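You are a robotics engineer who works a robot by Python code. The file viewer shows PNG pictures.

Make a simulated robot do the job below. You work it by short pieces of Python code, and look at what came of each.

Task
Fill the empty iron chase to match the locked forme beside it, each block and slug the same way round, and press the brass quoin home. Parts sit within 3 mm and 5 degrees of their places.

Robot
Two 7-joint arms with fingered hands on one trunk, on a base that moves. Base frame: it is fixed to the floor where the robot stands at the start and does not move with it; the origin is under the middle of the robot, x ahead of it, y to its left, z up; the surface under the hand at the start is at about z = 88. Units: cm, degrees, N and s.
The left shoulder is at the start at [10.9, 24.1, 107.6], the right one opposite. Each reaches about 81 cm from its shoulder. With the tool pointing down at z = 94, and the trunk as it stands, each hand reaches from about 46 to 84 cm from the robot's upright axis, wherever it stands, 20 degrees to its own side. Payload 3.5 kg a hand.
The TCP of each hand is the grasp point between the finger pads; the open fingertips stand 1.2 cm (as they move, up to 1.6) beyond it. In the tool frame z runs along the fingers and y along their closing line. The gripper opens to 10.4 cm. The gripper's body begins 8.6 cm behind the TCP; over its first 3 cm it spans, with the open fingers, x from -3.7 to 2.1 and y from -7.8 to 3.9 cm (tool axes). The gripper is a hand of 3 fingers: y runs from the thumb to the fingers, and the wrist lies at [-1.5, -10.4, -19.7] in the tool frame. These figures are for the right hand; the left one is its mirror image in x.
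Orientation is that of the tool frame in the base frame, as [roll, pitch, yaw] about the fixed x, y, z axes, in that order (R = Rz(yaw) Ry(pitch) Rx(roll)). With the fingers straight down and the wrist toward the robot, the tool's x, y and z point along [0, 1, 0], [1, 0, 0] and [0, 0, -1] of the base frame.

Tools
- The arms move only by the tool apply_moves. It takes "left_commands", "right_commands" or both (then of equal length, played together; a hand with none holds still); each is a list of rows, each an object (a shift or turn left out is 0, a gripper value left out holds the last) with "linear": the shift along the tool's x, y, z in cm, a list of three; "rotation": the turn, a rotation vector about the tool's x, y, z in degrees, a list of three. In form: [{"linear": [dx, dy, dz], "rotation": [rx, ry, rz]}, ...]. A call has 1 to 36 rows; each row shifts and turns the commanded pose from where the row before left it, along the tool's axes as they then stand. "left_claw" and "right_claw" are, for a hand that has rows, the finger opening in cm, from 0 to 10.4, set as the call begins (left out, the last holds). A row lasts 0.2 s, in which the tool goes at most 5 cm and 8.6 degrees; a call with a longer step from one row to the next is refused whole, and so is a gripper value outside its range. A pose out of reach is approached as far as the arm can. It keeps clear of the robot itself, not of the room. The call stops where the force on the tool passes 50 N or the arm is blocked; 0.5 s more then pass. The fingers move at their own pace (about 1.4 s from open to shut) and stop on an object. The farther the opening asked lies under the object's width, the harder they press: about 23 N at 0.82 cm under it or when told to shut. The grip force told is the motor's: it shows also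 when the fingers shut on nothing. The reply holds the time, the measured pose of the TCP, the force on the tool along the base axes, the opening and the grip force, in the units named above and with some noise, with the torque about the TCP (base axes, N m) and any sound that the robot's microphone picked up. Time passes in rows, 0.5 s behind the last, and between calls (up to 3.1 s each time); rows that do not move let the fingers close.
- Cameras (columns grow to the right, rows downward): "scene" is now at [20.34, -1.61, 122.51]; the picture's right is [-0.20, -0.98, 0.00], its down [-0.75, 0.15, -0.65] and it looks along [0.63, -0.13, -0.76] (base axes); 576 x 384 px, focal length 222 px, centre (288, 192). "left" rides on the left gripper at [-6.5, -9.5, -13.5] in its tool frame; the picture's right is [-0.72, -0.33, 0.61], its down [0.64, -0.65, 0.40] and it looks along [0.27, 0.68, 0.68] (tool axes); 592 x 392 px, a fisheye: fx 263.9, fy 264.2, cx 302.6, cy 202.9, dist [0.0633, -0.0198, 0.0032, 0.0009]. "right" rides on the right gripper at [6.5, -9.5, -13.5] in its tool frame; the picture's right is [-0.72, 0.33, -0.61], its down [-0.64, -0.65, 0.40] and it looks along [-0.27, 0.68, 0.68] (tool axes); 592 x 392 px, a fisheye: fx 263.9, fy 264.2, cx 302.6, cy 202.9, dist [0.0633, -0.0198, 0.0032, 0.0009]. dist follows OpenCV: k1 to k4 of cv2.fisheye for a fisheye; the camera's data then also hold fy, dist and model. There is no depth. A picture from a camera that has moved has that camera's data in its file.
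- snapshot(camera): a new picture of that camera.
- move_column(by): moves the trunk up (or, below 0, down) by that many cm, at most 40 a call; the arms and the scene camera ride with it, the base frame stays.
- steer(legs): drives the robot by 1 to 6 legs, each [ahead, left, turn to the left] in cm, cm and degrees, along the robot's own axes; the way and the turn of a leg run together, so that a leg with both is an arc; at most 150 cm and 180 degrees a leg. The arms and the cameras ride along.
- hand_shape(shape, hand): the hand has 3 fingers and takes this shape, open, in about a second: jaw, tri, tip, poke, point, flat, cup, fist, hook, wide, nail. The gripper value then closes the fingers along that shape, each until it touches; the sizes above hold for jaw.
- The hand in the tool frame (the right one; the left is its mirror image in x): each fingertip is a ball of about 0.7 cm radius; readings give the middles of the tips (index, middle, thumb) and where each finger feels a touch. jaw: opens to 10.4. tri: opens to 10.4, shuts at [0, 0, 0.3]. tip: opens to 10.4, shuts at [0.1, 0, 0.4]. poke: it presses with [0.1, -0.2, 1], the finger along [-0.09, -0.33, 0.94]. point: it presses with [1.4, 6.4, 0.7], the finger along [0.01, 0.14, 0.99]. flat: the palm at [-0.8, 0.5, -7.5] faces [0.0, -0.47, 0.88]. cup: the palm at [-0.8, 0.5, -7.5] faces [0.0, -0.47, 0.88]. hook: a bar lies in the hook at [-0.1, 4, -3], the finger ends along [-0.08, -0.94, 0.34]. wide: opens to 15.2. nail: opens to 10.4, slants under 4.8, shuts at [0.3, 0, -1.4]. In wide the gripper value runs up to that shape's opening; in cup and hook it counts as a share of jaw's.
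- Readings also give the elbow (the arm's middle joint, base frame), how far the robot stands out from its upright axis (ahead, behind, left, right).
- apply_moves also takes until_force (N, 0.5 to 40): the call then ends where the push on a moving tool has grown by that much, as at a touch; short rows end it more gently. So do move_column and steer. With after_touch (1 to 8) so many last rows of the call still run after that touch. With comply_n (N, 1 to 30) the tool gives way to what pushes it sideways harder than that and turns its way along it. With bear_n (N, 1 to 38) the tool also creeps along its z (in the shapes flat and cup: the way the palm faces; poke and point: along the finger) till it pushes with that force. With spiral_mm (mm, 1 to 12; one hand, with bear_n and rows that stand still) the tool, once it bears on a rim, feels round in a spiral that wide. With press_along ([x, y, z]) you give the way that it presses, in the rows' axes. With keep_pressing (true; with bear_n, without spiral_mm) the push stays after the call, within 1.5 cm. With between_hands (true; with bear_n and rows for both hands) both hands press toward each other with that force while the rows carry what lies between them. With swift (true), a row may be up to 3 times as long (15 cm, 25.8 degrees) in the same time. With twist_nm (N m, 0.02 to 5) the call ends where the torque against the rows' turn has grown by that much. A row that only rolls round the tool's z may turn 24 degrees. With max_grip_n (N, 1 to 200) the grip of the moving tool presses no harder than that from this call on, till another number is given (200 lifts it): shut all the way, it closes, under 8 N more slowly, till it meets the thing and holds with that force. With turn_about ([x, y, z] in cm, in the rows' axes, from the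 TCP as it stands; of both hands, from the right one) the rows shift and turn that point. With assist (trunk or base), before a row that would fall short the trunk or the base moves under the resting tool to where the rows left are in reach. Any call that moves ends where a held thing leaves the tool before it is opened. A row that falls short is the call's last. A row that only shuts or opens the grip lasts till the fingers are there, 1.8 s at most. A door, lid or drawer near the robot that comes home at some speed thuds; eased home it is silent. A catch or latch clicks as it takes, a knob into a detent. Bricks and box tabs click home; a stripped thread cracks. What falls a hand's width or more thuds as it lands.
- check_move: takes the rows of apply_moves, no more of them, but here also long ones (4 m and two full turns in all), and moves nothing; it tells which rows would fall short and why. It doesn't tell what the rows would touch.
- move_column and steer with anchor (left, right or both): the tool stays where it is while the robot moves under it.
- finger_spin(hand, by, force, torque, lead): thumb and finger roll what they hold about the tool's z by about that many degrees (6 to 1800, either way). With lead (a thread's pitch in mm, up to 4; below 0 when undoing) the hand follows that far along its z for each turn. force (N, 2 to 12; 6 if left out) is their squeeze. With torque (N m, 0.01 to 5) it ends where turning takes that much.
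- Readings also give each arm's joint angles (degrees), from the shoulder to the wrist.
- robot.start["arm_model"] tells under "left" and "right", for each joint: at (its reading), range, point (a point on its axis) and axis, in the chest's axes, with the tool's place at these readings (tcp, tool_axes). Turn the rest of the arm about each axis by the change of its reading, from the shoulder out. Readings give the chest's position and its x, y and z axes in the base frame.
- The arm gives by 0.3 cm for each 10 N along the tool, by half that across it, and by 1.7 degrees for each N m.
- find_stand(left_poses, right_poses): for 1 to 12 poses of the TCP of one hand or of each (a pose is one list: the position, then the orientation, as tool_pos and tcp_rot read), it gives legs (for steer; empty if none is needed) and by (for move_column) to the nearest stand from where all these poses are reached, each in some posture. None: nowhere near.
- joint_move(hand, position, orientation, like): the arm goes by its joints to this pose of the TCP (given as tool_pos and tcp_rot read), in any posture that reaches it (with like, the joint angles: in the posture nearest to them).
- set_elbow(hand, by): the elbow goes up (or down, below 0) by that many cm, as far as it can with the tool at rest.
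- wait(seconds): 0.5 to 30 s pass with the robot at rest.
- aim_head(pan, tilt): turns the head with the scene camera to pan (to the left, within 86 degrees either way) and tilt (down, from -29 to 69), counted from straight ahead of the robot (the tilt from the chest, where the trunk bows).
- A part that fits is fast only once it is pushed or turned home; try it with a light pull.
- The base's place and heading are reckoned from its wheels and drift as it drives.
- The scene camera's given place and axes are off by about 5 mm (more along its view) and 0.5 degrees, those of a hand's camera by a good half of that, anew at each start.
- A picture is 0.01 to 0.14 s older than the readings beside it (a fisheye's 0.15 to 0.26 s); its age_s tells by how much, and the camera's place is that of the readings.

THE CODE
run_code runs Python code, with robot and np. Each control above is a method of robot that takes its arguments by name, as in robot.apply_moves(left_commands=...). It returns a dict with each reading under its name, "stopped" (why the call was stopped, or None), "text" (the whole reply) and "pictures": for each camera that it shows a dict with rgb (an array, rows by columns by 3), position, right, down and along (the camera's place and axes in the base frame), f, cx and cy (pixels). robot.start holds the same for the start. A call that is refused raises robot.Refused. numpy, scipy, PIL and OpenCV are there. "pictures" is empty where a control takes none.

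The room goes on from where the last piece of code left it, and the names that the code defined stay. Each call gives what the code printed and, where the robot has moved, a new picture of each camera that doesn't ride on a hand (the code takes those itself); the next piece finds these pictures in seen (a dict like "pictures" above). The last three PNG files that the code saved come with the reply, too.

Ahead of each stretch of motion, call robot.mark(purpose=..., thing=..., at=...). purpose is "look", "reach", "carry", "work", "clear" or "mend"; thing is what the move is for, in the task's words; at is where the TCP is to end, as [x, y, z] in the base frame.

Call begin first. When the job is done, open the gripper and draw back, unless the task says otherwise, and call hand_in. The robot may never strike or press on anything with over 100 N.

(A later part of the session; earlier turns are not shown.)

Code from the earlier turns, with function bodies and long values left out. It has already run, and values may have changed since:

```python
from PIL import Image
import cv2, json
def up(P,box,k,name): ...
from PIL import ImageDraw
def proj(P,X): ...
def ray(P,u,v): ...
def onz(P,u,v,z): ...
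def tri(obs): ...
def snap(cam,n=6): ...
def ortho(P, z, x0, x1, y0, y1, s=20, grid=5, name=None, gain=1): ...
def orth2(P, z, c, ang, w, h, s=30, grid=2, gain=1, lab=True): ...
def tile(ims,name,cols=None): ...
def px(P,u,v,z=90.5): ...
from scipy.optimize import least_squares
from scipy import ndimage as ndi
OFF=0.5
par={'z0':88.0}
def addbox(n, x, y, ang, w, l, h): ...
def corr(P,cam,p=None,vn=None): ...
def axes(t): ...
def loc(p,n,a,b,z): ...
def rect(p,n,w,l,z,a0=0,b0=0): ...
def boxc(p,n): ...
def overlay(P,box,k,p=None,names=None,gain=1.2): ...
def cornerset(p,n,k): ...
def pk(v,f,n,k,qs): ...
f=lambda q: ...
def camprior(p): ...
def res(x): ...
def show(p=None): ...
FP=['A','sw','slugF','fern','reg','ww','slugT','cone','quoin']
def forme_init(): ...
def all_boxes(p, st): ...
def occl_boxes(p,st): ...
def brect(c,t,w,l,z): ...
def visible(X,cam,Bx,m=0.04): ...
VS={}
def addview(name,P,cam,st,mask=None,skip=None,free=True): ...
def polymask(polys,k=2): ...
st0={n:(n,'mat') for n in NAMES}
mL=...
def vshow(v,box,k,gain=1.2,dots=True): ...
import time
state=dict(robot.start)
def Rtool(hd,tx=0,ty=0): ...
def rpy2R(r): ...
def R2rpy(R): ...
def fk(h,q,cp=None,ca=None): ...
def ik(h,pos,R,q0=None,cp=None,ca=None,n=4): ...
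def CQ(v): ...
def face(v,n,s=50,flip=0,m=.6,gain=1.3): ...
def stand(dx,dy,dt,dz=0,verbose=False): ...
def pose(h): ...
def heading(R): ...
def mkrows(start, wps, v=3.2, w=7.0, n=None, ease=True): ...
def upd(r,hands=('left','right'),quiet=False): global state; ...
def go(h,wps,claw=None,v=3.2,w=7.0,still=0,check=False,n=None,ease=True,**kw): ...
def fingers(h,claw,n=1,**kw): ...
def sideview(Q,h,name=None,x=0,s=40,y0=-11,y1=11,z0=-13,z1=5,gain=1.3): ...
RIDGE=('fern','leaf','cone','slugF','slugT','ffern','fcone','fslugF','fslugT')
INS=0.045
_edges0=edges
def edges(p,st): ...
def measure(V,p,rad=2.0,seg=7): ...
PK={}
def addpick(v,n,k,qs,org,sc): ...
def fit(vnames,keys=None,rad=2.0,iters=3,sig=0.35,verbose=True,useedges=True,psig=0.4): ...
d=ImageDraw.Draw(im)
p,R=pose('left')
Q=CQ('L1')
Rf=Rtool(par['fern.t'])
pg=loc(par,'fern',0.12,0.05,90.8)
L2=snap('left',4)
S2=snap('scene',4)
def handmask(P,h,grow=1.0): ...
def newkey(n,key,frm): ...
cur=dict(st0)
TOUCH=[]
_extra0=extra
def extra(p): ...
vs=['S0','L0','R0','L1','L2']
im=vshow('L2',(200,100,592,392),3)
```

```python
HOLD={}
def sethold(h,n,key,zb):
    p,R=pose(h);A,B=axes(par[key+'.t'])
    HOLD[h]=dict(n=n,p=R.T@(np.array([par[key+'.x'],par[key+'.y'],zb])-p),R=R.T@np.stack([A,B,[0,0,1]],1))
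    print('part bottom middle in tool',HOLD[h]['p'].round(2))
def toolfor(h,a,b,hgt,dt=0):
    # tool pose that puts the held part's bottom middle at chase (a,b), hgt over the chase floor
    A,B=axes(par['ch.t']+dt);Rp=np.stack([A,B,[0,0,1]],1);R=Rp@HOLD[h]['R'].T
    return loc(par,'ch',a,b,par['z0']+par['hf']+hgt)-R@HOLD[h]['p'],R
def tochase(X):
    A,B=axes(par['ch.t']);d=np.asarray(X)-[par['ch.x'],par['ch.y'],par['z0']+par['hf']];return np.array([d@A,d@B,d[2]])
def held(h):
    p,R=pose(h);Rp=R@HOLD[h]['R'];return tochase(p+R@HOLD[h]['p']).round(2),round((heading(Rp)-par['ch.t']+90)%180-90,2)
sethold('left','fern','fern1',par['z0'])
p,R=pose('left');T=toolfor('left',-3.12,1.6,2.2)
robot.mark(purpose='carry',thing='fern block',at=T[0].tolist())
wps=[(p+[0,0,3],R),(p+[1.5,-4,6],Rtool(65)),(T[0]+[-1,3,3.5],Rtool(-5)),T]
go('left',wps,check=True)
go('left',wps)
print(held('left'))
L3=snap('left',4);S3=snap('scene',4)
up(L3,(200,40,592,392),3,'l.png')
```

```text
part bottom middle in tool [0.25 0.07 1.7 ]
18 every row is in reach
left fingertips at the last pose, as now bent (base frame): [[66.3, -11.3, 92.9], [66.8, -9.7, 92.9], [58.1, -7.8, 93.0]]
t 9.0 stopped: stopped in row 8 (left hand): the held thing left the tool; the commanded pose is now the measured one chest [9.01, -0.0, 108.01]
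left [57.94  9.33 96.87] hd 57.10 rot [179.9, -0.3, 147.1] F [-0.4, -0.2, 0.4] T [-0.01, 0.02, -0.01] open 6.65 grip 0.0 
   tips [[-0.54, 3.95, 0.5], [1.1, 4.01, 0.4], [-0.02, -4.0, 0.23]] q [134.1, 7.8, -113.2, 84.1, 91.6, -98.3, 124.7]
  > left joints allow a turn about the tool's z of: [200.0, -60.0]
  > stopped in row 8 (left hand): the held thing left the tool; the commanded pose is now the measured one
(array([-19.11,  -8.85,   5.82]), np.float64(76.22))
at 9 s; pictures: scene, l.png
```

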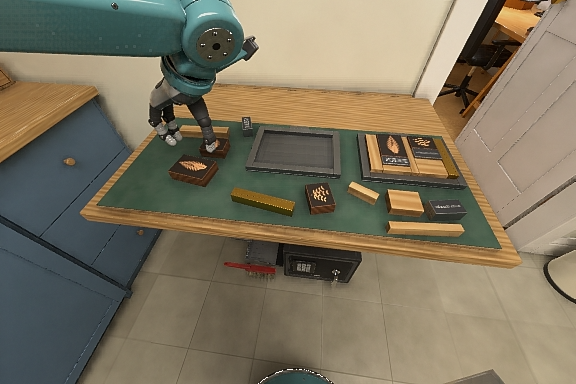

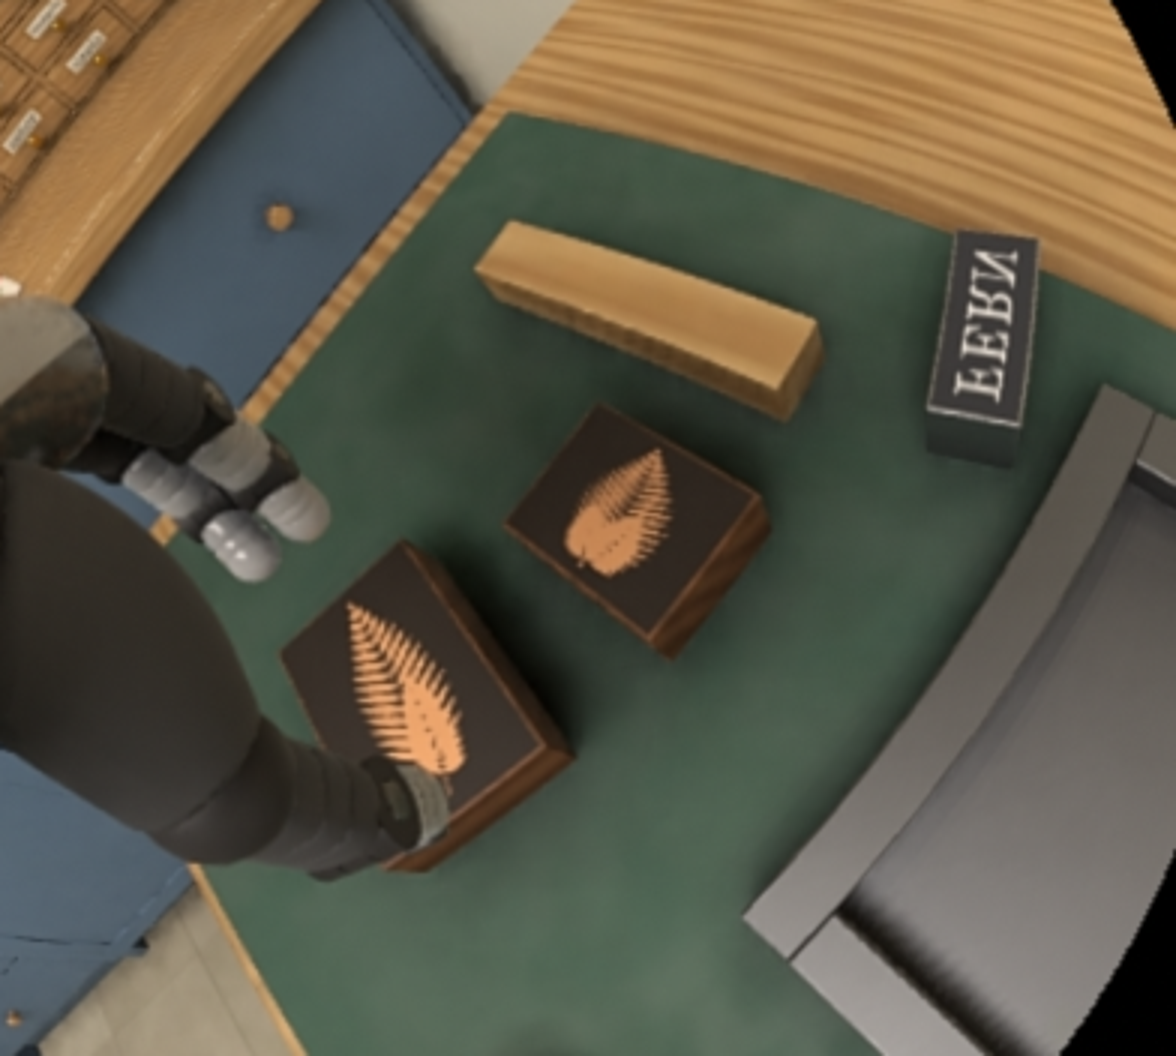

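```python
print(state['text'])
Q=corr(L3,'left')
C=np.array([onz(Q,200+u/3,40+v/3,par['z0']+2.35) for u,v in[(404,540),(550,744),(281,656)]]);print(C)
c=(C[1]+C[2])/2;t=np.degrees(np.arctan2(*(C[0]-C[1])[1::-1]));print(c,t)
par.update({'fern2.x':c[0],'fern2.y':c[1],'fern2.t':t});cur['fern']=('fern2','mat')
addview('L3',L3,'left',cur,handmask(L3,'left',.9))
vs=['S0','L0','R0','L1','L2','L3']
fit(vs,rad=2.5,iters=1);fit(vs,rad=1.5,iters=2);show()
vshow('L3',(200,40,592,392),3).save('l.png');up(S3,(130,60,270,200),7,'s.png')
```

```text
time: 9.0
left_tool_pos: [57.94, 9.33, 96.87]
left_tcp_rot: [179.9, -0.3, 147.1]
left_contact_force: [-0.4, -0.2, 0.4]
left_wrist_torque: [-0.01, 0.02, -0.01]
left_opening: 6.65
left_grasp_force: 0.0
left_shape: jaw
left_fingertips: [[-0.54, 3.95, 0.5], [1.1, 4.01, 0.4], [-0.02, -4.0, 0.23]]
left_joint angles: [134.1, 7.8, -113.2, 84.1, 91.6, -98.3, 124.7]
left_elbow: [37.78, 25.53, 121.65]
right_tool_pos: [38.52, -26.95, 120.97]
right_tcp_rot: [180.0, 0.0, 89.9]
right_contact_force: [-0.3, 0.4, -0.3]
right_wrist_torque: [0.0, 0.02, 0.02]
right_opening: 10.36
right_grasp_force: 0.0
right_shape: jaw
right_fingertips: [[0.63, 5.77, 0.33], [-1.06, 5.93, 0.4], [0.06, -5.93, 0.26]]
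right_joint angles: [149.3, 57.4, -67.5, 110.9, 105.5, -115.3, 57.8]
right_elbow: [23.33, -48.0, 121.49]
left joints allow a turn about the tool's z of: [200.0, -60.0]
trunk travel left (down, up): [-17.4, 58.0]
robot x, y, heading: [-0.03, 0.12, -0.1]
stands out: [62.4, 24.0, 32.4, 55.2]
chest position: [9.01, -0.0, 108.01]
chest axes: [[0.9683, 0.0, -0.2498], [0.0, 1.0, 0.0], [0.2498, 0.0, 0.9683]]
head pan, tilt: [-11.6, 49.6]
stopped in row 8 (left hand): the held thing left the tool; the commanded pose is now the measured one
[[61.57797056 13.157555   91.32582037]
 [57.9002294   6.23885262 91.32582037]
 [56.76730056 15.728995   91.32582037]]
[57.33376498 10.98392381 91.32582037] 62.006444506323916
S0:257/0.12 L0:189/0.12 R0:245/0.11 L1:155/0.04 L2:157/0.04 L3:239/0.13
S0:262/0.13 L0:197/0.12 R0:247/0.12 L1:155/0.02 L2:158/0.02 L3:240/0.13
A [71.16, 9.46, 74.22, 2.34, 11.96, 1.81]
leaf [64.04, 6.83, -18.73, 5.54, 4.43, 2.33]
fern [55.51, 15.34, 82.97, 5.55, 8.0, 2.33]
slugF [71.03, -1.18, -91.04, 5.55, 2.34, 2.33]
quoin [46.13, -1.89, 60.85, 1.94, 11.96, 2.03]
cone [44.76, -12.47, -93.38, 5.55, 4.43, 2.33]
sw [44.39, -21.09, -47.32, 5.54, 1.54, 1.81]
ww [40.65, -27.45, -18.96, 5.55, 4.46, 1.81]
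slugT [37.41, -32.72, -7.85, 5.54, 3.69, 2.33]
reg [34.86, -27.87, 75.49, 1.35, 11.96, 1.81]
{'z0': 89.01, 'ch.x': 59.95, 'ch.y': -11.39, 'ch.t': -18.76, 'W': 17.17, 'H': 12.2, 'rim': 1.45, 'hr': 1.37, 'hf': 0.36, 'fo.x': 52.01, 'fo.y': -34.67, 'fo.t': -18.8, 'scene.0': -0.09, 'scene.1': -0.16, 'scene.2': -0.23, 'scene.3': -0.12, 'scene.4': -0.13, 'scene.5': 0.04, 'left.0': 0.13, 'left.1': 0.07, 'left.2': 0.63, 'left.3': 0.12, 'left.4': -0.11, 'left.5': -0.13, 'right.0': -0.32, 'right.1': -0.08, 'right.2': -0.58, 'right.3': 0.27, 'right.4': -0.35, 'right.5': 0.13, 'fA.a': -7.34, 'fA.b': 0.03, 'fsw.a': -3.13, 'fsw.b': -5.19, 'fslugF.a': -3.13, 'fslugF.b': -3.22, 'ffern.a': -3.13, 'ffern.b': 1.98, 'freg.a': 0.1, 'freg.b': 0.01, 'fww.a': 3.54, 'fww.b': -3.73, 'fslugT.a': 3.54, 'fslugT.b': 0.38, 'fcone.a': 3.54, 'fcone.b': 4.47, 'fquoin.a': 7.6, 'fquoin.b': -0.1, 'L1.0': -0.01, 'L1.1': 0.03, 'L1.2': 0.02, 'L1.3': 0.05, 'L1.4': 0.01, 'L1.5': 0.05, 'fern1.x': 55.52, 'fern1.y': 15.45, 'fern1.t': 83.41, 'L2.0': -0.01, 'L2.1': -0.05, 'L2.2': -0.01, 'L2.3': -0.03, 'L2.4': 0.02, 'L2.5': -0.05, 'fern2.x': 57.29, 'fern2.y': 11.18, 'fern2.t': 61.06, 'L3.0': 0.01, 'L3.1': 0.01, 'L3.2': -0.03, 'L3.3': -0.03, 'L3.4': 0.06, 'L3.5': -0.06}
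at 9 s; pictures: l.png, s.png
```

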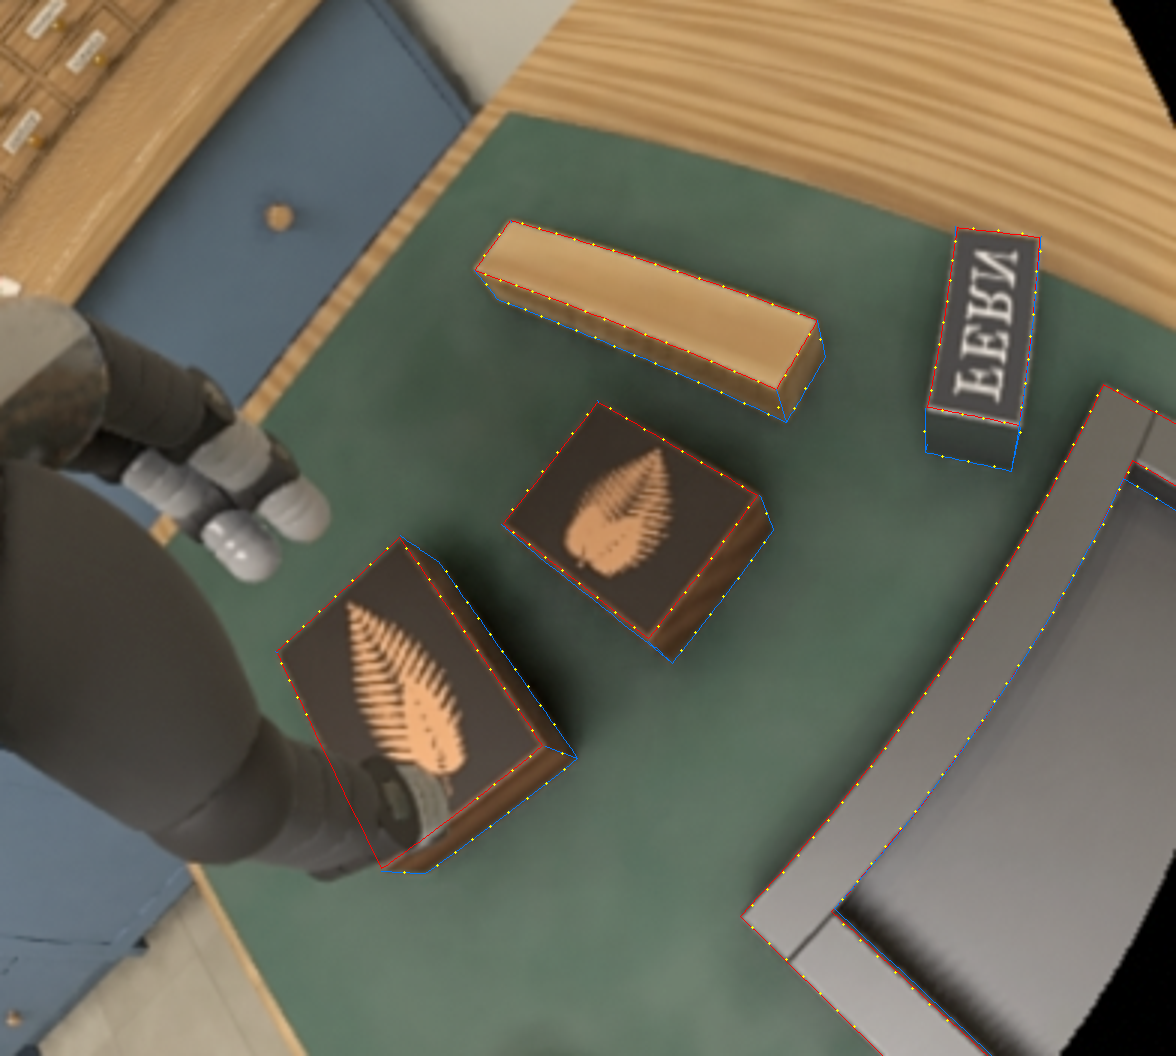

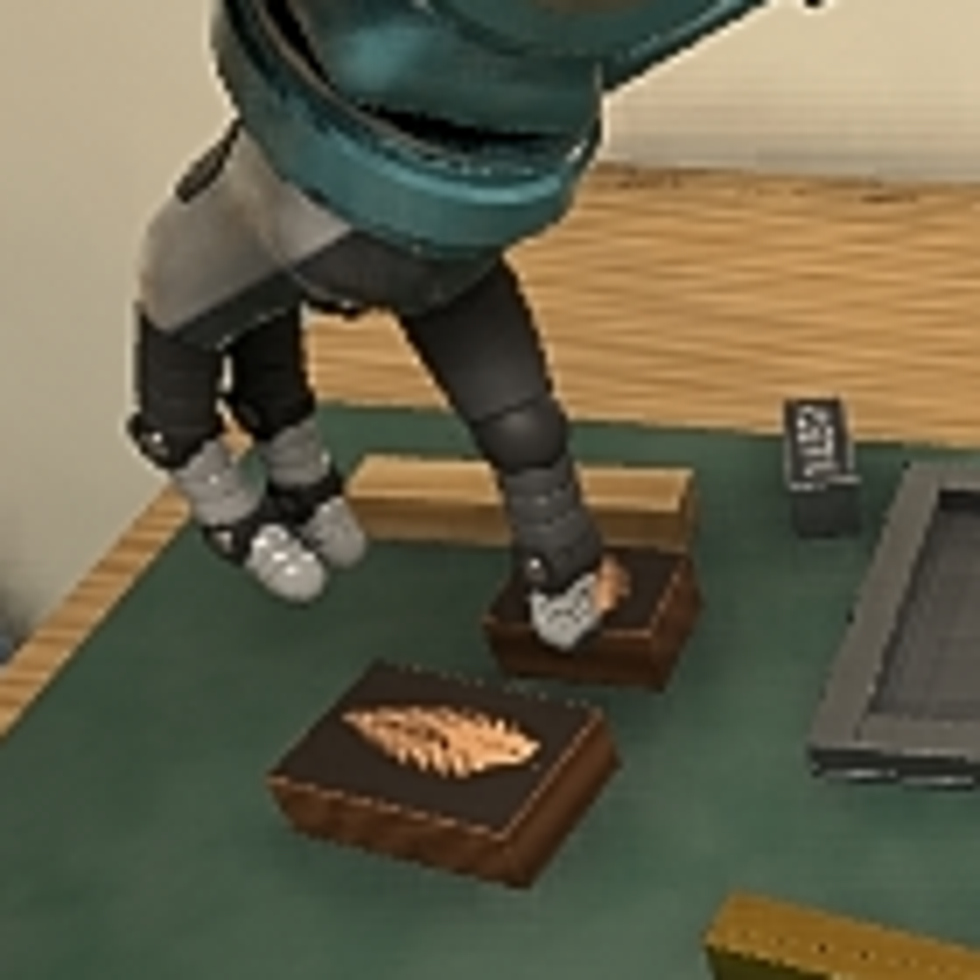

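```python
par.update({'slugT.x':37.7,'slugT.y':-33.65,'slugT.t':-9.8,'slugT.l':3.1,'fslugT.b':0.05,'fcone.b':3.8})
Rf=Rtool(par['fern2.t']);pg=loc(par,'fern2',-0.12,-0.05,90.75)
robot.mark(purpose='mend',thing='fern block',at=pg.tolist())
go('left',[(pg+[0,0,3.5],Rf),(pg,Rf)],v=1.2,claw=9.6)
fingers('left',0,max_grip_n=200)
L4=snap('left',2)
newkey('fern','fern3','fern2');cur['fern']=('fern3','mat');addview('L4',L4,'left',cur,handmask(L4,'left',.9));P4=pose('left')
p,R=pose('left')
go('left',[(p+[0,0,1.0],R)],n=2,still=3)
L5=snap('left',2);S5=snap('scene',2)
tile([Image.fromarray(P['rgb']).crop((230,150,430,360)).resize((700,735),Image.BICUBIC) for P in(L4,L5)],'l.png');up(S5,(130,100,270,200),7,'s.png')
```

```text
t 10.8 stopped: None chest [9.07, 0.08, 107.82]
left [57.04 11.24 90.82] hd 61.00 rot [179.9, -0.2, 151.0] F [-0.1, 0.1, -0.1] T [0.0, -0.01, 0.01] open 9.39 grip 0.0 
   tips [[-0.65, 5.49, 0.43], [1.01, 5.45, 0.39], [-0.01, -5.63, 0.19]] q [130.0, 9.9, -117.3, 90.1, 89.2, -94.9, 133.9]
  > left joints allow a turn about the tool's z of: [220.0, -80.0]
t 12.5 stopped: None chest [9.06, 0.07, 107.83]
left [57.03 11.24 90.83] hd 61.00 rot [179.9, -0.2, 151.0] F [-0.1, -0.1, -0.4] T [-0.02, 0.04, -0.02] open 7.75 grip 22.9 
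   tips [[-0.61, 4.31, 0.31], [1.07, 4.43, 0.4], [0.02, -4.48, 0.5]] q [130.0, 9.9, -117.3, 90.1, 89.2, -94.9, 133.9]
  > left_mean force: [-0.26, 0.07, 0.09]
  > left_touch: [[-0.61, 3.92, 0.49], [1.11, 3.92, 0.37], [0.01, -4.0, 0.45]]
  > right_mean force: [-0.04, -0.08, -0.07]
  > left joints allow a turn about the tool's z of: [220.0, -80.0]
t 13.6 stopped: None chest [9.07, 0.07, 107.83]
left [57.1  11.19 91.8 ] hd 61.00 rot [179.9, -0.2, 151.0] F [-0.2, -0.3, -2.3] T [-0.03, -0.02, 0.0] open 7.75 grip 22.5 
   tips [[-0.61, 4.31, 0.31], [1.07, 4.43, 0.4], [0.02, -4.48, 0.5]] q [130.8, 10.0, -116.6, 89.7, 89.8, -95.8, 133.0]
  > left_mean force: [-0.02, -0.13, -0.96]
  > left_touch: [[-0.62, 3.91, 0.36], [1.03, 3.96, 0.45], [-0.01, -4.01, 0.39]]
  > right_mean force: [0.07, -0.14, 0.14]
  > left joints allow a turn about the tool's z of: [220.0, -80.0]
at 14 s; pictures: scene, l.png, s.png
```

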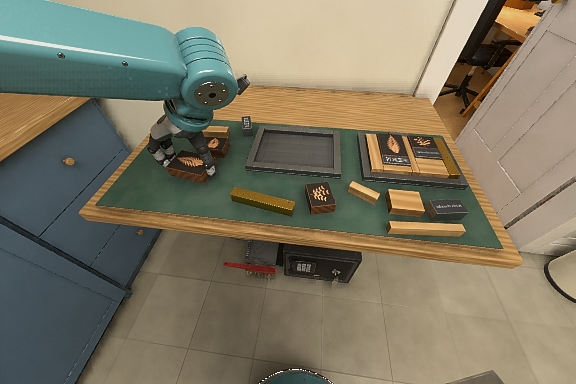

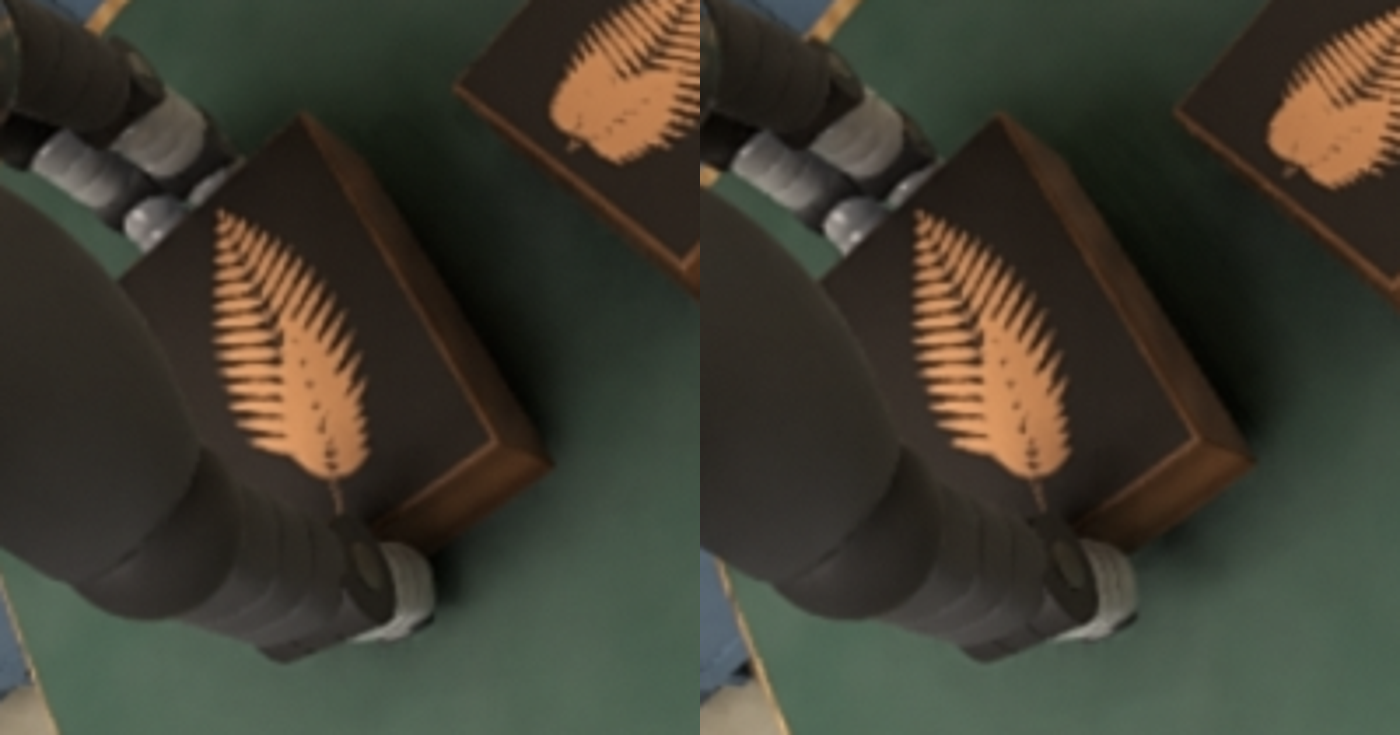

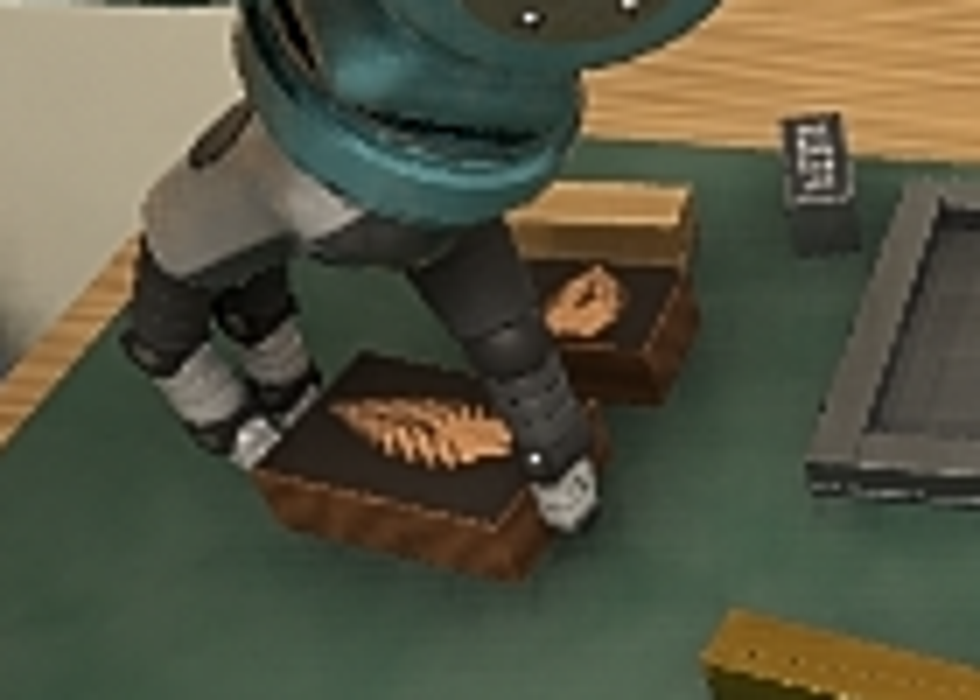

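```python
def vk(*vs): return ['%s.%d'%(v,i) for v in vs for i in range(6)]
def xyt(*ks): return [k+'.'+c for k in ks for c in 'xyt']
TOUCH.append(('fern3',P4,(3.93-4.0)/2))
fit(['L4'],keys=xyt('fern3')+vk('L4'),rad=3,iters=1);fit(['L4'],keys=xyt('fern3')+vk('L4'),rad=1.5,iters=2)
print([par[k] for k in xyt('fern3')])
def sethold(h,n,key,zb,at=None):
    p,R=at or pose(h);A,B=axes(par[key+'.t'])
    HOLD[h]=dict(n=n,p=R.T@(np.array([par[key+'.x'],par[key+'.y'],zb])-p),R=R.T@np.stack([A,B,[0,0,1]],1))
    print('part bottom middle in tool',HOLD[h]['p'].round(2),'turn',round(par[key+'.t']-heading(R),2))
sethold('left','fern','fern3',par['z0'],P4)
p,R=pose('left');T=toolfor('left',-3.12,1.6,2.0)
robot.mark(purpose='carry',thing='fern block',at=T[0].tolist())
wps=[(p+[0,-.5,2.2],Rtool(59)),(p+[1,-6,3.0],Rtool(38)),(T[0]+[-.8,3,1.2],Rtool(-8)),T]
go('left',wps,v=2.4,w=5.5)
print(held('left'))
L6=snap('left',4);S6=snap('scene',4)
up(L6,(200,40,592,392),3,'l.png')
```

```text
L4:212/0.12
L4:196/0.12
[57.26911504131422, 11.143855441190047, 61.11744181015766]
part bottom middle in tool [-0.26  0.03  1.82] turn 0.12
t 17.7 stopped: None chest [9.04, 0.08, 107.87]
left [62.53 -8.66 93.34] hd -18.80 rot [179.6, -0.1, 71.2] F [-0.2, 0.1, -0.8] T [0.04, 0.0, -0.02] open 7.75 grip 22.5 
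   tips [[-0.61, 4.31, 0.31], [1.07, 4.43, 0.4], [0.11, -4.48, 0.42]] q [122.4, -1.0, -105.5, 70.5, 80.2, -59.3, 59.8]
  > left_touch: [[-0.61, 3.92, 0.44], [1.06, 3.82, 0.39], [0.04, -3.98, 0.37]]
  > left joints allow a turn about the tool's z of: [70.0, -50.0]
(array([-3.15,  1.6 ,  2.15]), np.float64(0.08))
at 18 s; pictures: scene, l.png
```

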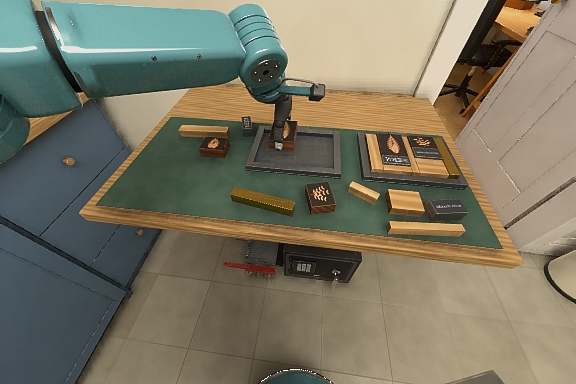

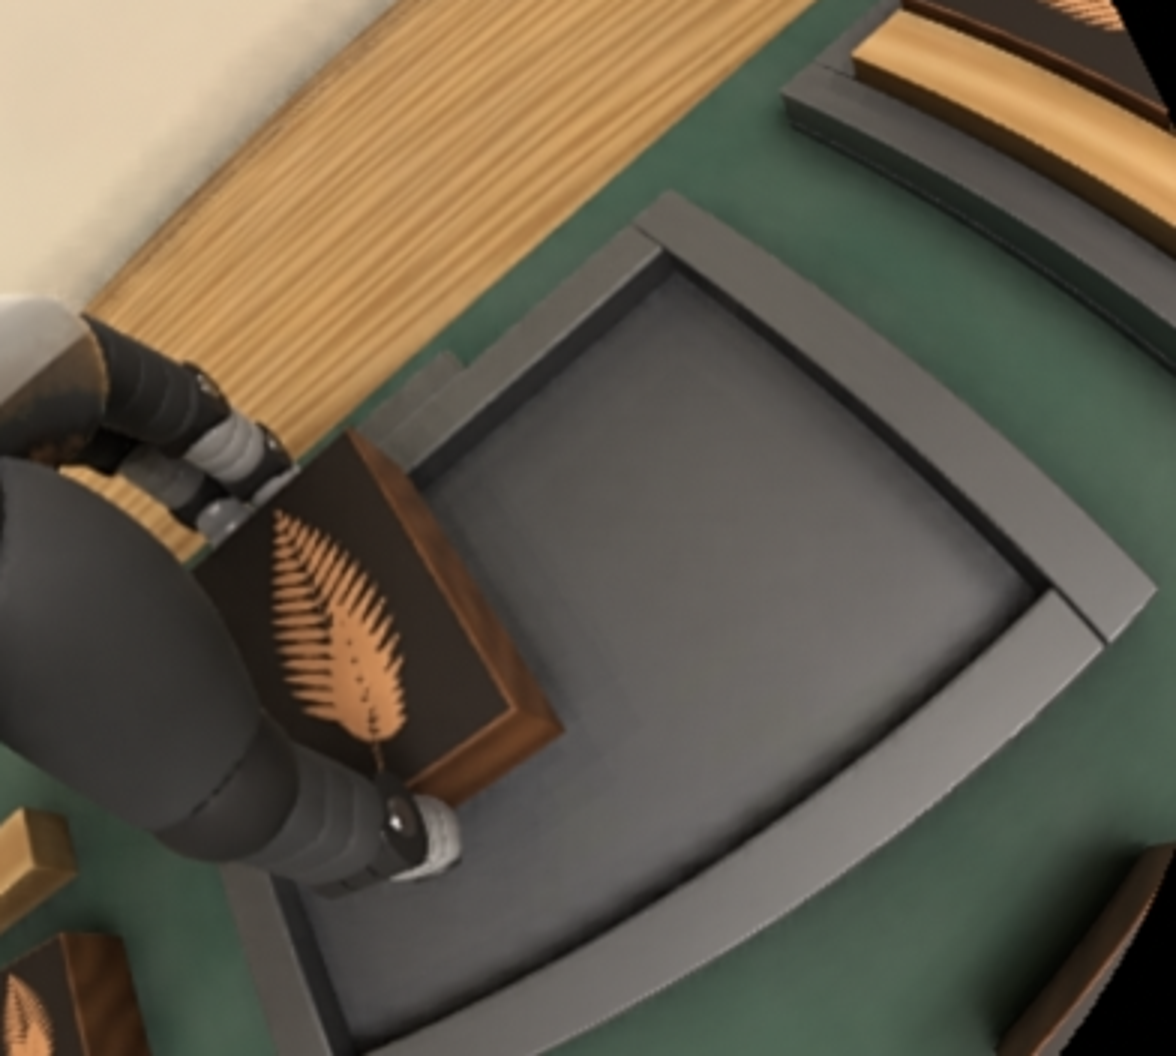

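```python
def heldkey(h,key):
    p,R=pose(h);X=p+R@HOLD[h]['p'];Rp=R@HOLD[h]['R']
    par.update({key+'.x':float(X[0]),key+'.y':float(X[1]),key+'.t':float(heading(Rp)),key+'.dz':float(X[2]-par['z0']-par['hf'])});cur[HOLD[h]['n']]=(key,'ch')
def chasepose(key): return tochase([par[key+'.x'],par[key+'.y'],0])[:2].round(2),round((par[key+'.t']-par['ch.t']+90)%180-90,2),round(par.get(key+'.dz',0),2)
heldkey('left','fern4');print(chasepose('fern4'))
addview('L6',L6,'left',cur,handmask(L6,'left',.9))
vs=['S0','L0','R0','L1','L2','L3','L6']
FIX=('slugT.','fslug','fcone','ffern','fsw','fww','fern3')
def allkeys(vs,fix=FIX):
    used={k for v in vs for k,_ in VS[v]['st'].values()}
    out=[]
    for k in par:
        a,_,b=k.partition('.')
        if a in VS and a not in vs: continue
        if b in('x','y','t','dz') and a not in used and a not in('ch','fo'): continue
        if k.startswith(fix): continue
        out.append(k)
    return out
t0=time.time()
fit(vs,allkeys(vs),rad=2.5,iters=1);fit(vs,allkeys(vs),rad=1.2,iters=2);show();print(time.time()-t0);print(chasepose('fern4'))
vshow('L6',(200,40,592,392),3.5).save('l.png')
```

```text
(array([-3.15,  1.6 ]), 0.08, 2.15)
S0:252/0.13 L0:199/0.12 R0:250/0.13 L1:155/0.05 L2:158/0.06 L3:242/0.13 L6:277/0.12
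S0:261/0.16 L0:215/0.09 R0:266/0.09 L1:155/0.07 L2:158/0.07 L3:239/0.16 L6:349/0.16
A [71.19, 9.44, 74.22, 2.34, 11.97, 1.83]
leaf [64.06, 6.8, -18.71, 5.54, 4.43, 2.32]
fern [55.52, 15.3, 83.03, 5.55, 8.02, 2.32]
slugF [71.06, -1.2, -90.94, 5.55, 2.34, 2.33]
quoin [46.17, -1.96, 60.93, 1.94, 11.96, 2.04]
cone [44.82, -12.54, -93.23, 5.55, 4.43, 2.32]
sw [44.46, -21.16, -47.08, 5.55, 1.54, 1.83]
ww [40.73, -27.54, -18.79, 5.55, 4.45, 1.83]
slugT [37.7, -33.65, -9.8, 5.54, 3.1, 2.33]
reg [34.94, -27.98, 75.67, 1.35, 11.97, 1.82]
{'z0': 89.01, 'ch.x': 59.99, 'ch.y': -11.44, 'ch.t': -18.68, 'W': 17.19, 'H': 12.17, 'rim': 1.45, 'hr': 1.4, 'hf': 0.38, 'fo.x': 52.1, 'fo.y': -34.72, 'fo.t': -18.58, 'scene.0': -0.01, 'scene.1': -0.19, 'scene.2': -0.22, 'scene.3': -0.09, 'scene.4': -0.17, 'scene.5': -0.05, 'left.0': 0.17, 'left.1': 0.12, 'left.2': 0.6, 'left.3': 0.2, 'left.4': -0.17, 'left.5': -0.27, 'right.0': -0.23, 'right.1': -0.07, 'right.2': -0.54, 'right.3': 0.33, 'right.4': -0.38, 'right.5': 0.06, 'fA.a': -7.31, 'fA.b': 0.03, 'fsw.a': -3.13, 'fsw.b': -5.19, 'fslugF.a': -3.13, 'fslugF.b': -3.22, 'ffern.a': -3.13, 'ffern.b': 1.98, 'freg.a': 0.11, 'freg.b': 0.02, 'fww.a': 3.54, 'fww.b': -3.73, 'fslugT.a': 3.54, 'fslugT.b': 0.05, 'fcone.a': 3.54, 'fcone.b': 3.8, 'fquoin.a': 7.62, 'fquoin.b': -0.07, 'L1.0': -0.01, 'L1.1': 0.02, 'L1.2': 0.02, 'L1.3': 0.06, 'L1.4': 0.02, 'L1.5': 0.03, 'fern1.x': 55.54, 'fern1.y': 15.43, 'fern1.t': 83.47, 'L2.0': -0.01, 'L2.1': -0.04, 'L2.2': 0.01, 'L2.3': -0.02, 'L2.4': 0.02, 'L2.5': -0.06, 'fern2.x': 57.3, 'fern2.y': 11.14, 'fern2.t': 61.17, 'L3.0': 0.02, 'L3.1': 0.01, 'L3.2': -0.02, 'L3.3': -0.03, 'L3.4': 0.05, 'L3.5': -0.06, 'fern3.x': 57.27, 'fern3.y': 11.14, 'fern3.t': 61.12, 'L4.0': -0.03, 'L4.1': -0.02, 'L4.2': -0.07, 'L4.3': -0.14, 'L4.4':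 0.09, 'L4.5': 0.08, 'fern4.x': 62.31, 'fern4.y': -9.05, 'fern4.t': -18.48, 'fern4.dz': 2.02, 'L6.0': -0.03, 'L6.1': 0.0, 'L6.2': -0.03, 'L6.3': -0.09, 'L6.4': 0.09, 'L6.5': -0.06}
96.00565147399902
(array([-3.  ,  1.43]), 0.2, 2.02)
at 18 s; pictures: l.png
```

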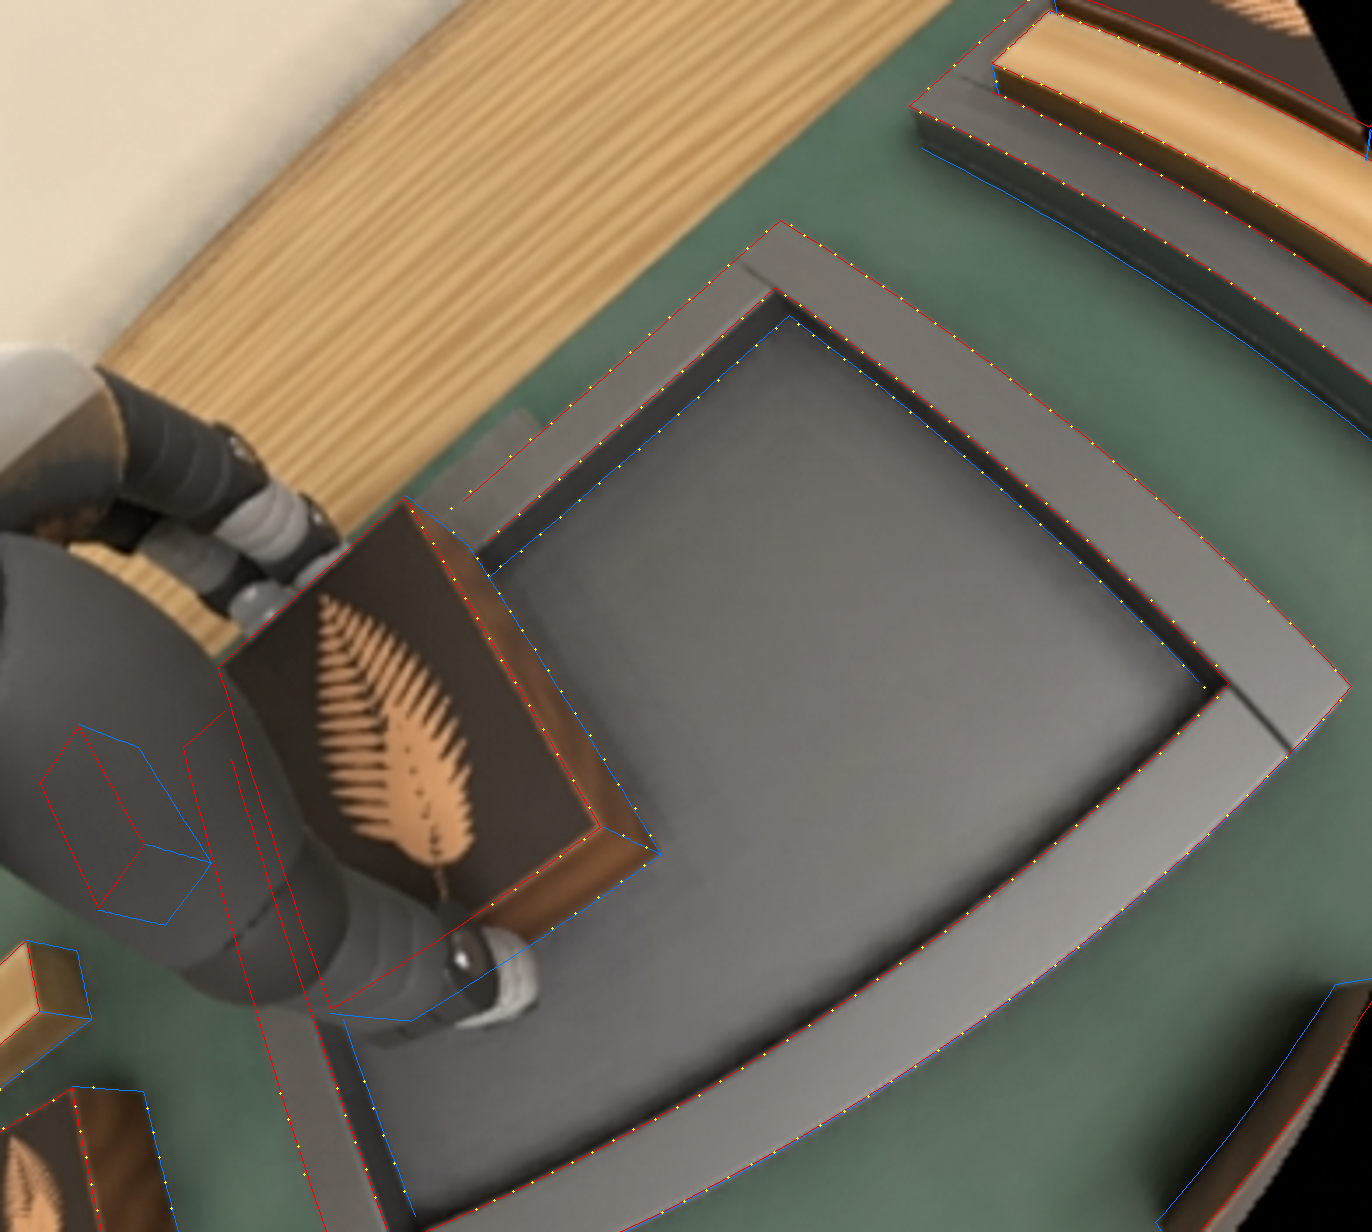

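```python
T1=toolfor('left',-3.17,1.75,0.8);T2=toolfor('left',-3.17,2.45,0.75)
robot.mark(purpose='carry',thing='fern block',at=toolfor('left',-3.17,2.1,0.5)[0].tolist())
go('left',[T1],v=.6,until_force=3);print(held('left'))
if not state['stopped']:
    go('left',[T2],n=7,ease=False,until_force=2.5);print(held('left'))
L7=snap('left',2);up(L7,(200,100,460,360),4,'l.png')
```

```text
t 18.9 stopped: None chest [9.04, 0.07, 107.87]
left [62.72 -8.67 91.88] hd -18.80 rot [-179.9, 0.1, 71.2] F [-0.9, 0.7, -1.4] T [0.01, -0.01, -0.01] open 7.75 grip 23.3 
   tips [[-0.61, 4.31, 0.31], [1.07, 4.43, 0.4], [0.11, -4.48, 0.42]] q [120.8, -1.4, -106.0, 69.8, 79.5, -58.6, 59.8]
  > left_touch: [[-0.59, 3.9, 0.35], [1.09, 3.98, 0.36], [0.15, -3.95, 0.38]]
  > left joints allow a turn about the tool's z of: [70.0, -50.0]
(array([-3.23,  1.72,  0.67]), np.float64(-0.0))
t 21.1 stopped: stopped in row 7 (left hand): the force on the tool changed by as much as was asked; the commanded pose now lies on the row's line, as far along as the tool got chest [8.9, -0.01, 108.11]
left [63.1  -9.03 91.94] hd -18.80 rot [179.8, -0.3, 71.2] F [-0.6, -0.3, -1.6] T [-0.01, 0.01, 0.0] open 7.67 grip 23.4 
   tips [[-0.5, 4.26, 0.37], [1.14, 4.25, 0.43], [0.1, -4.65, 0.34]] q [116.0, -1.6, -99.6, 67.7, 73.3, -63.0, 57.7]
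  > left_touch: [[-0.63, 3.94, 0.34], [1.17, 3.85, 0.4], [0.11, -4.15, 0.42]]
  > left joints allow a turn about the tool's z of: [70.0, -50.0]
  > stopped in row 7 (left hand): the force on the tool changed by as much as was asked; the commanded pose now lies on the row's line, as far along as the tool got
(array([-3.02,  2.21,  0.73]), np.float64(-0.0))
at 21 s; pictures: scene, l.png
```

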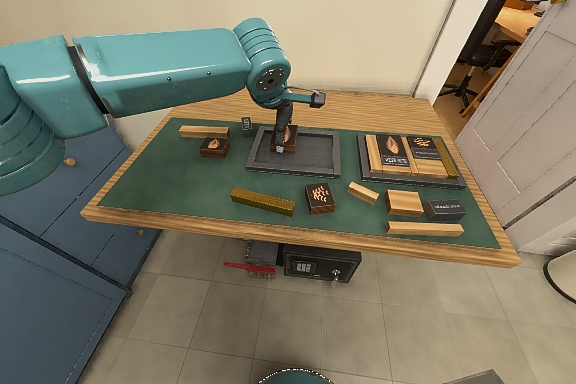

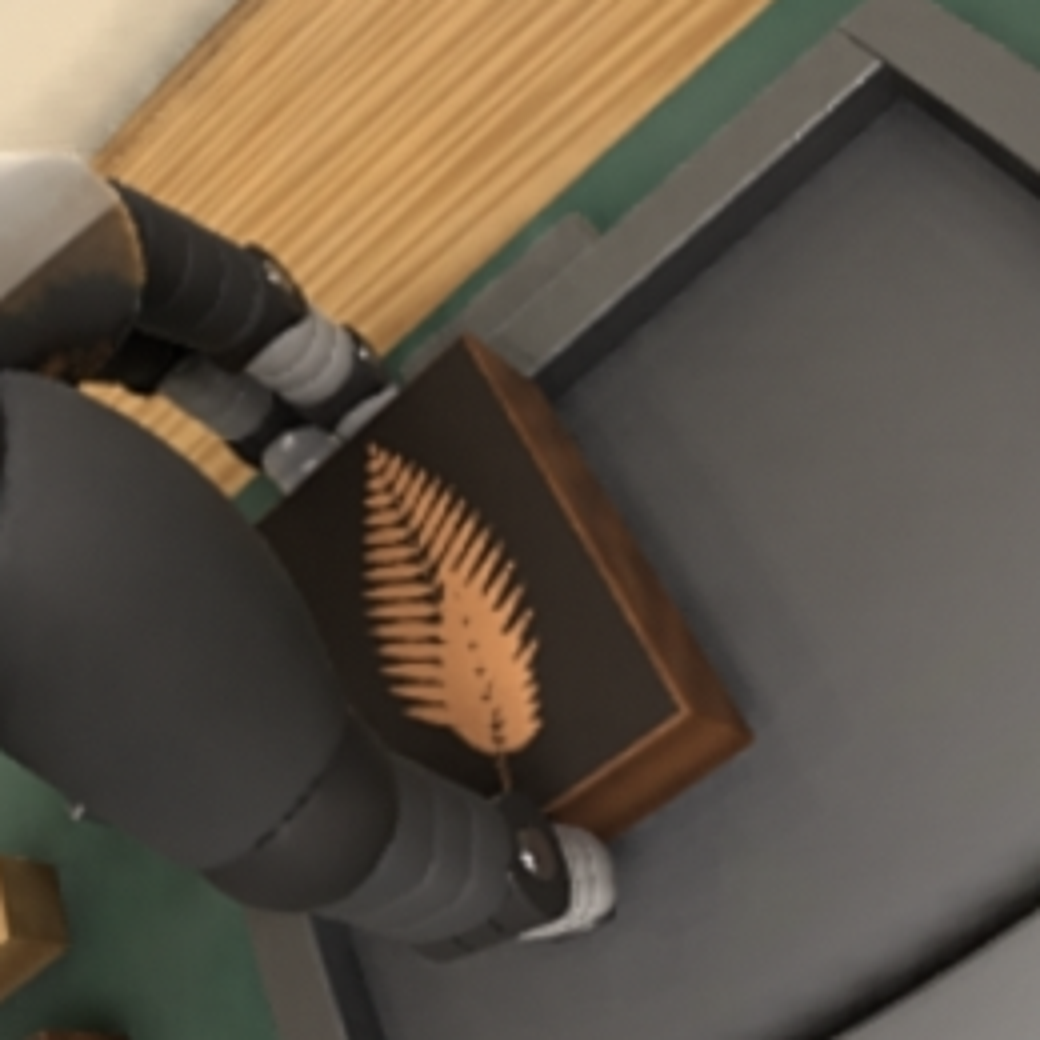

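```python
T=toolfor('left',-3.1,2.16,-0.1)
robot.mark(purpose='carry',thing='fern block',at=T[0].tolist())
go('left',[T],n=6,ease=False,until_force=3);print(held('left'))
```

```text
t 22.4 stopped: stopped in row 4 (left hand): the force on the tool changed by as much as was asked; the commanded pose now lies on the row's line, as far along as the tool got chest [8.89, -0.01, 108.11]
left [63.15 -8.94 91.85] hd -18.80 rot [179.6, -0.5, 71.2] F [0.3, 0.4, 0.6] T [0.01, -0.03, 0.0] open 7.67 grip 22.8 
   tips [[-0.5, 4.26, 0.37], [1.14, 4.25, 0.43], [0.1, -4.65, 0.34]] q [115.9, -1.5, -99.6, 67.9, 73.0, -62.9, 57.9]
  > left_touch: [[-0.63, 3.9, 0.42], [1.15, 3.89, 0.52], [0.07, -4.0, 0.13]]
  > left joints allow a turn about the tool's z of: [70.0, -50.0]
  > stopped in row 4 (left hand): the force on the tool changed by as much as was asked; the commanded pose now lies on the row's line, as far along as the tool got
(array([-3.13,  2.23,  0.64]), np.float64(-0.01))
at 22 s; pictures: scene
```

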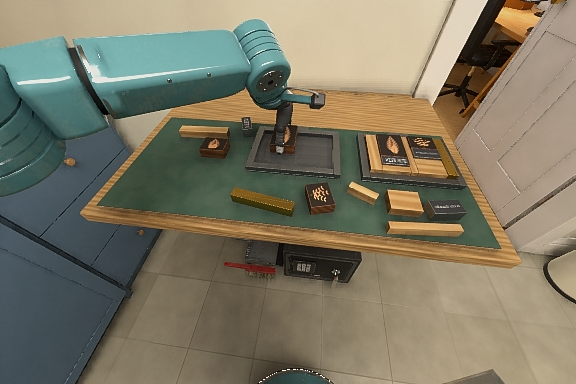

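```python
robot.mark(purpose='clear',thing='fern block',at=pose('left')[0].tolist())
fingers('left',9.0)
L8=snap('left',3)
heldkey('left','fern5');par['fern5.dz']=0.
addview('L8',L8,'left',cur,handmask(L8,'left',.9))
fit(['L8'],xyt('fern5')+vk('L8'),rad=3,iters=1);fit(['L8'],xyt('fern5')+vk('L8'),rad=1.2,iters=2);print(chasepose('fern5'),[round(par[k],2) for k in vk('L8')])
vshow('L8',(200,100,460,360),4).save('l.png')
```

```text
t 23.8 stopped: None chest [8.9, -0.01, 108.11]
left [63.15 -8.94 91.83] hd -18.80 rot [179.8, -0.5, 71.2] F [0.9, -0.8, 0.7] T [0.01, 0.02, 0.0] open 9.22 grip 0.0 
   tips [[-0.63, 5.19, 0.39], [1.07, 5.27, 0.45], [0.03, -5.33, 0.28]] q [115.8, -1.6, -99.6, 67.8, 73.1, -62.9, 57.8]
  > left_mean force: [-0.24, 0.01, 0.36]
  > right_mean force: [0.21, 0.2, 0.04]
  > left joints allow a turn about the tool's z of: [70.0, -50.0]
L8:342/0.14
L8:334/0.16
(array([-2.94,  2.06]), 0.64, 0.0) [0.01, -0.13, -0.07, 0.03, 0.13, -0.03]
at 24 s; pictures: scene, l.png
```

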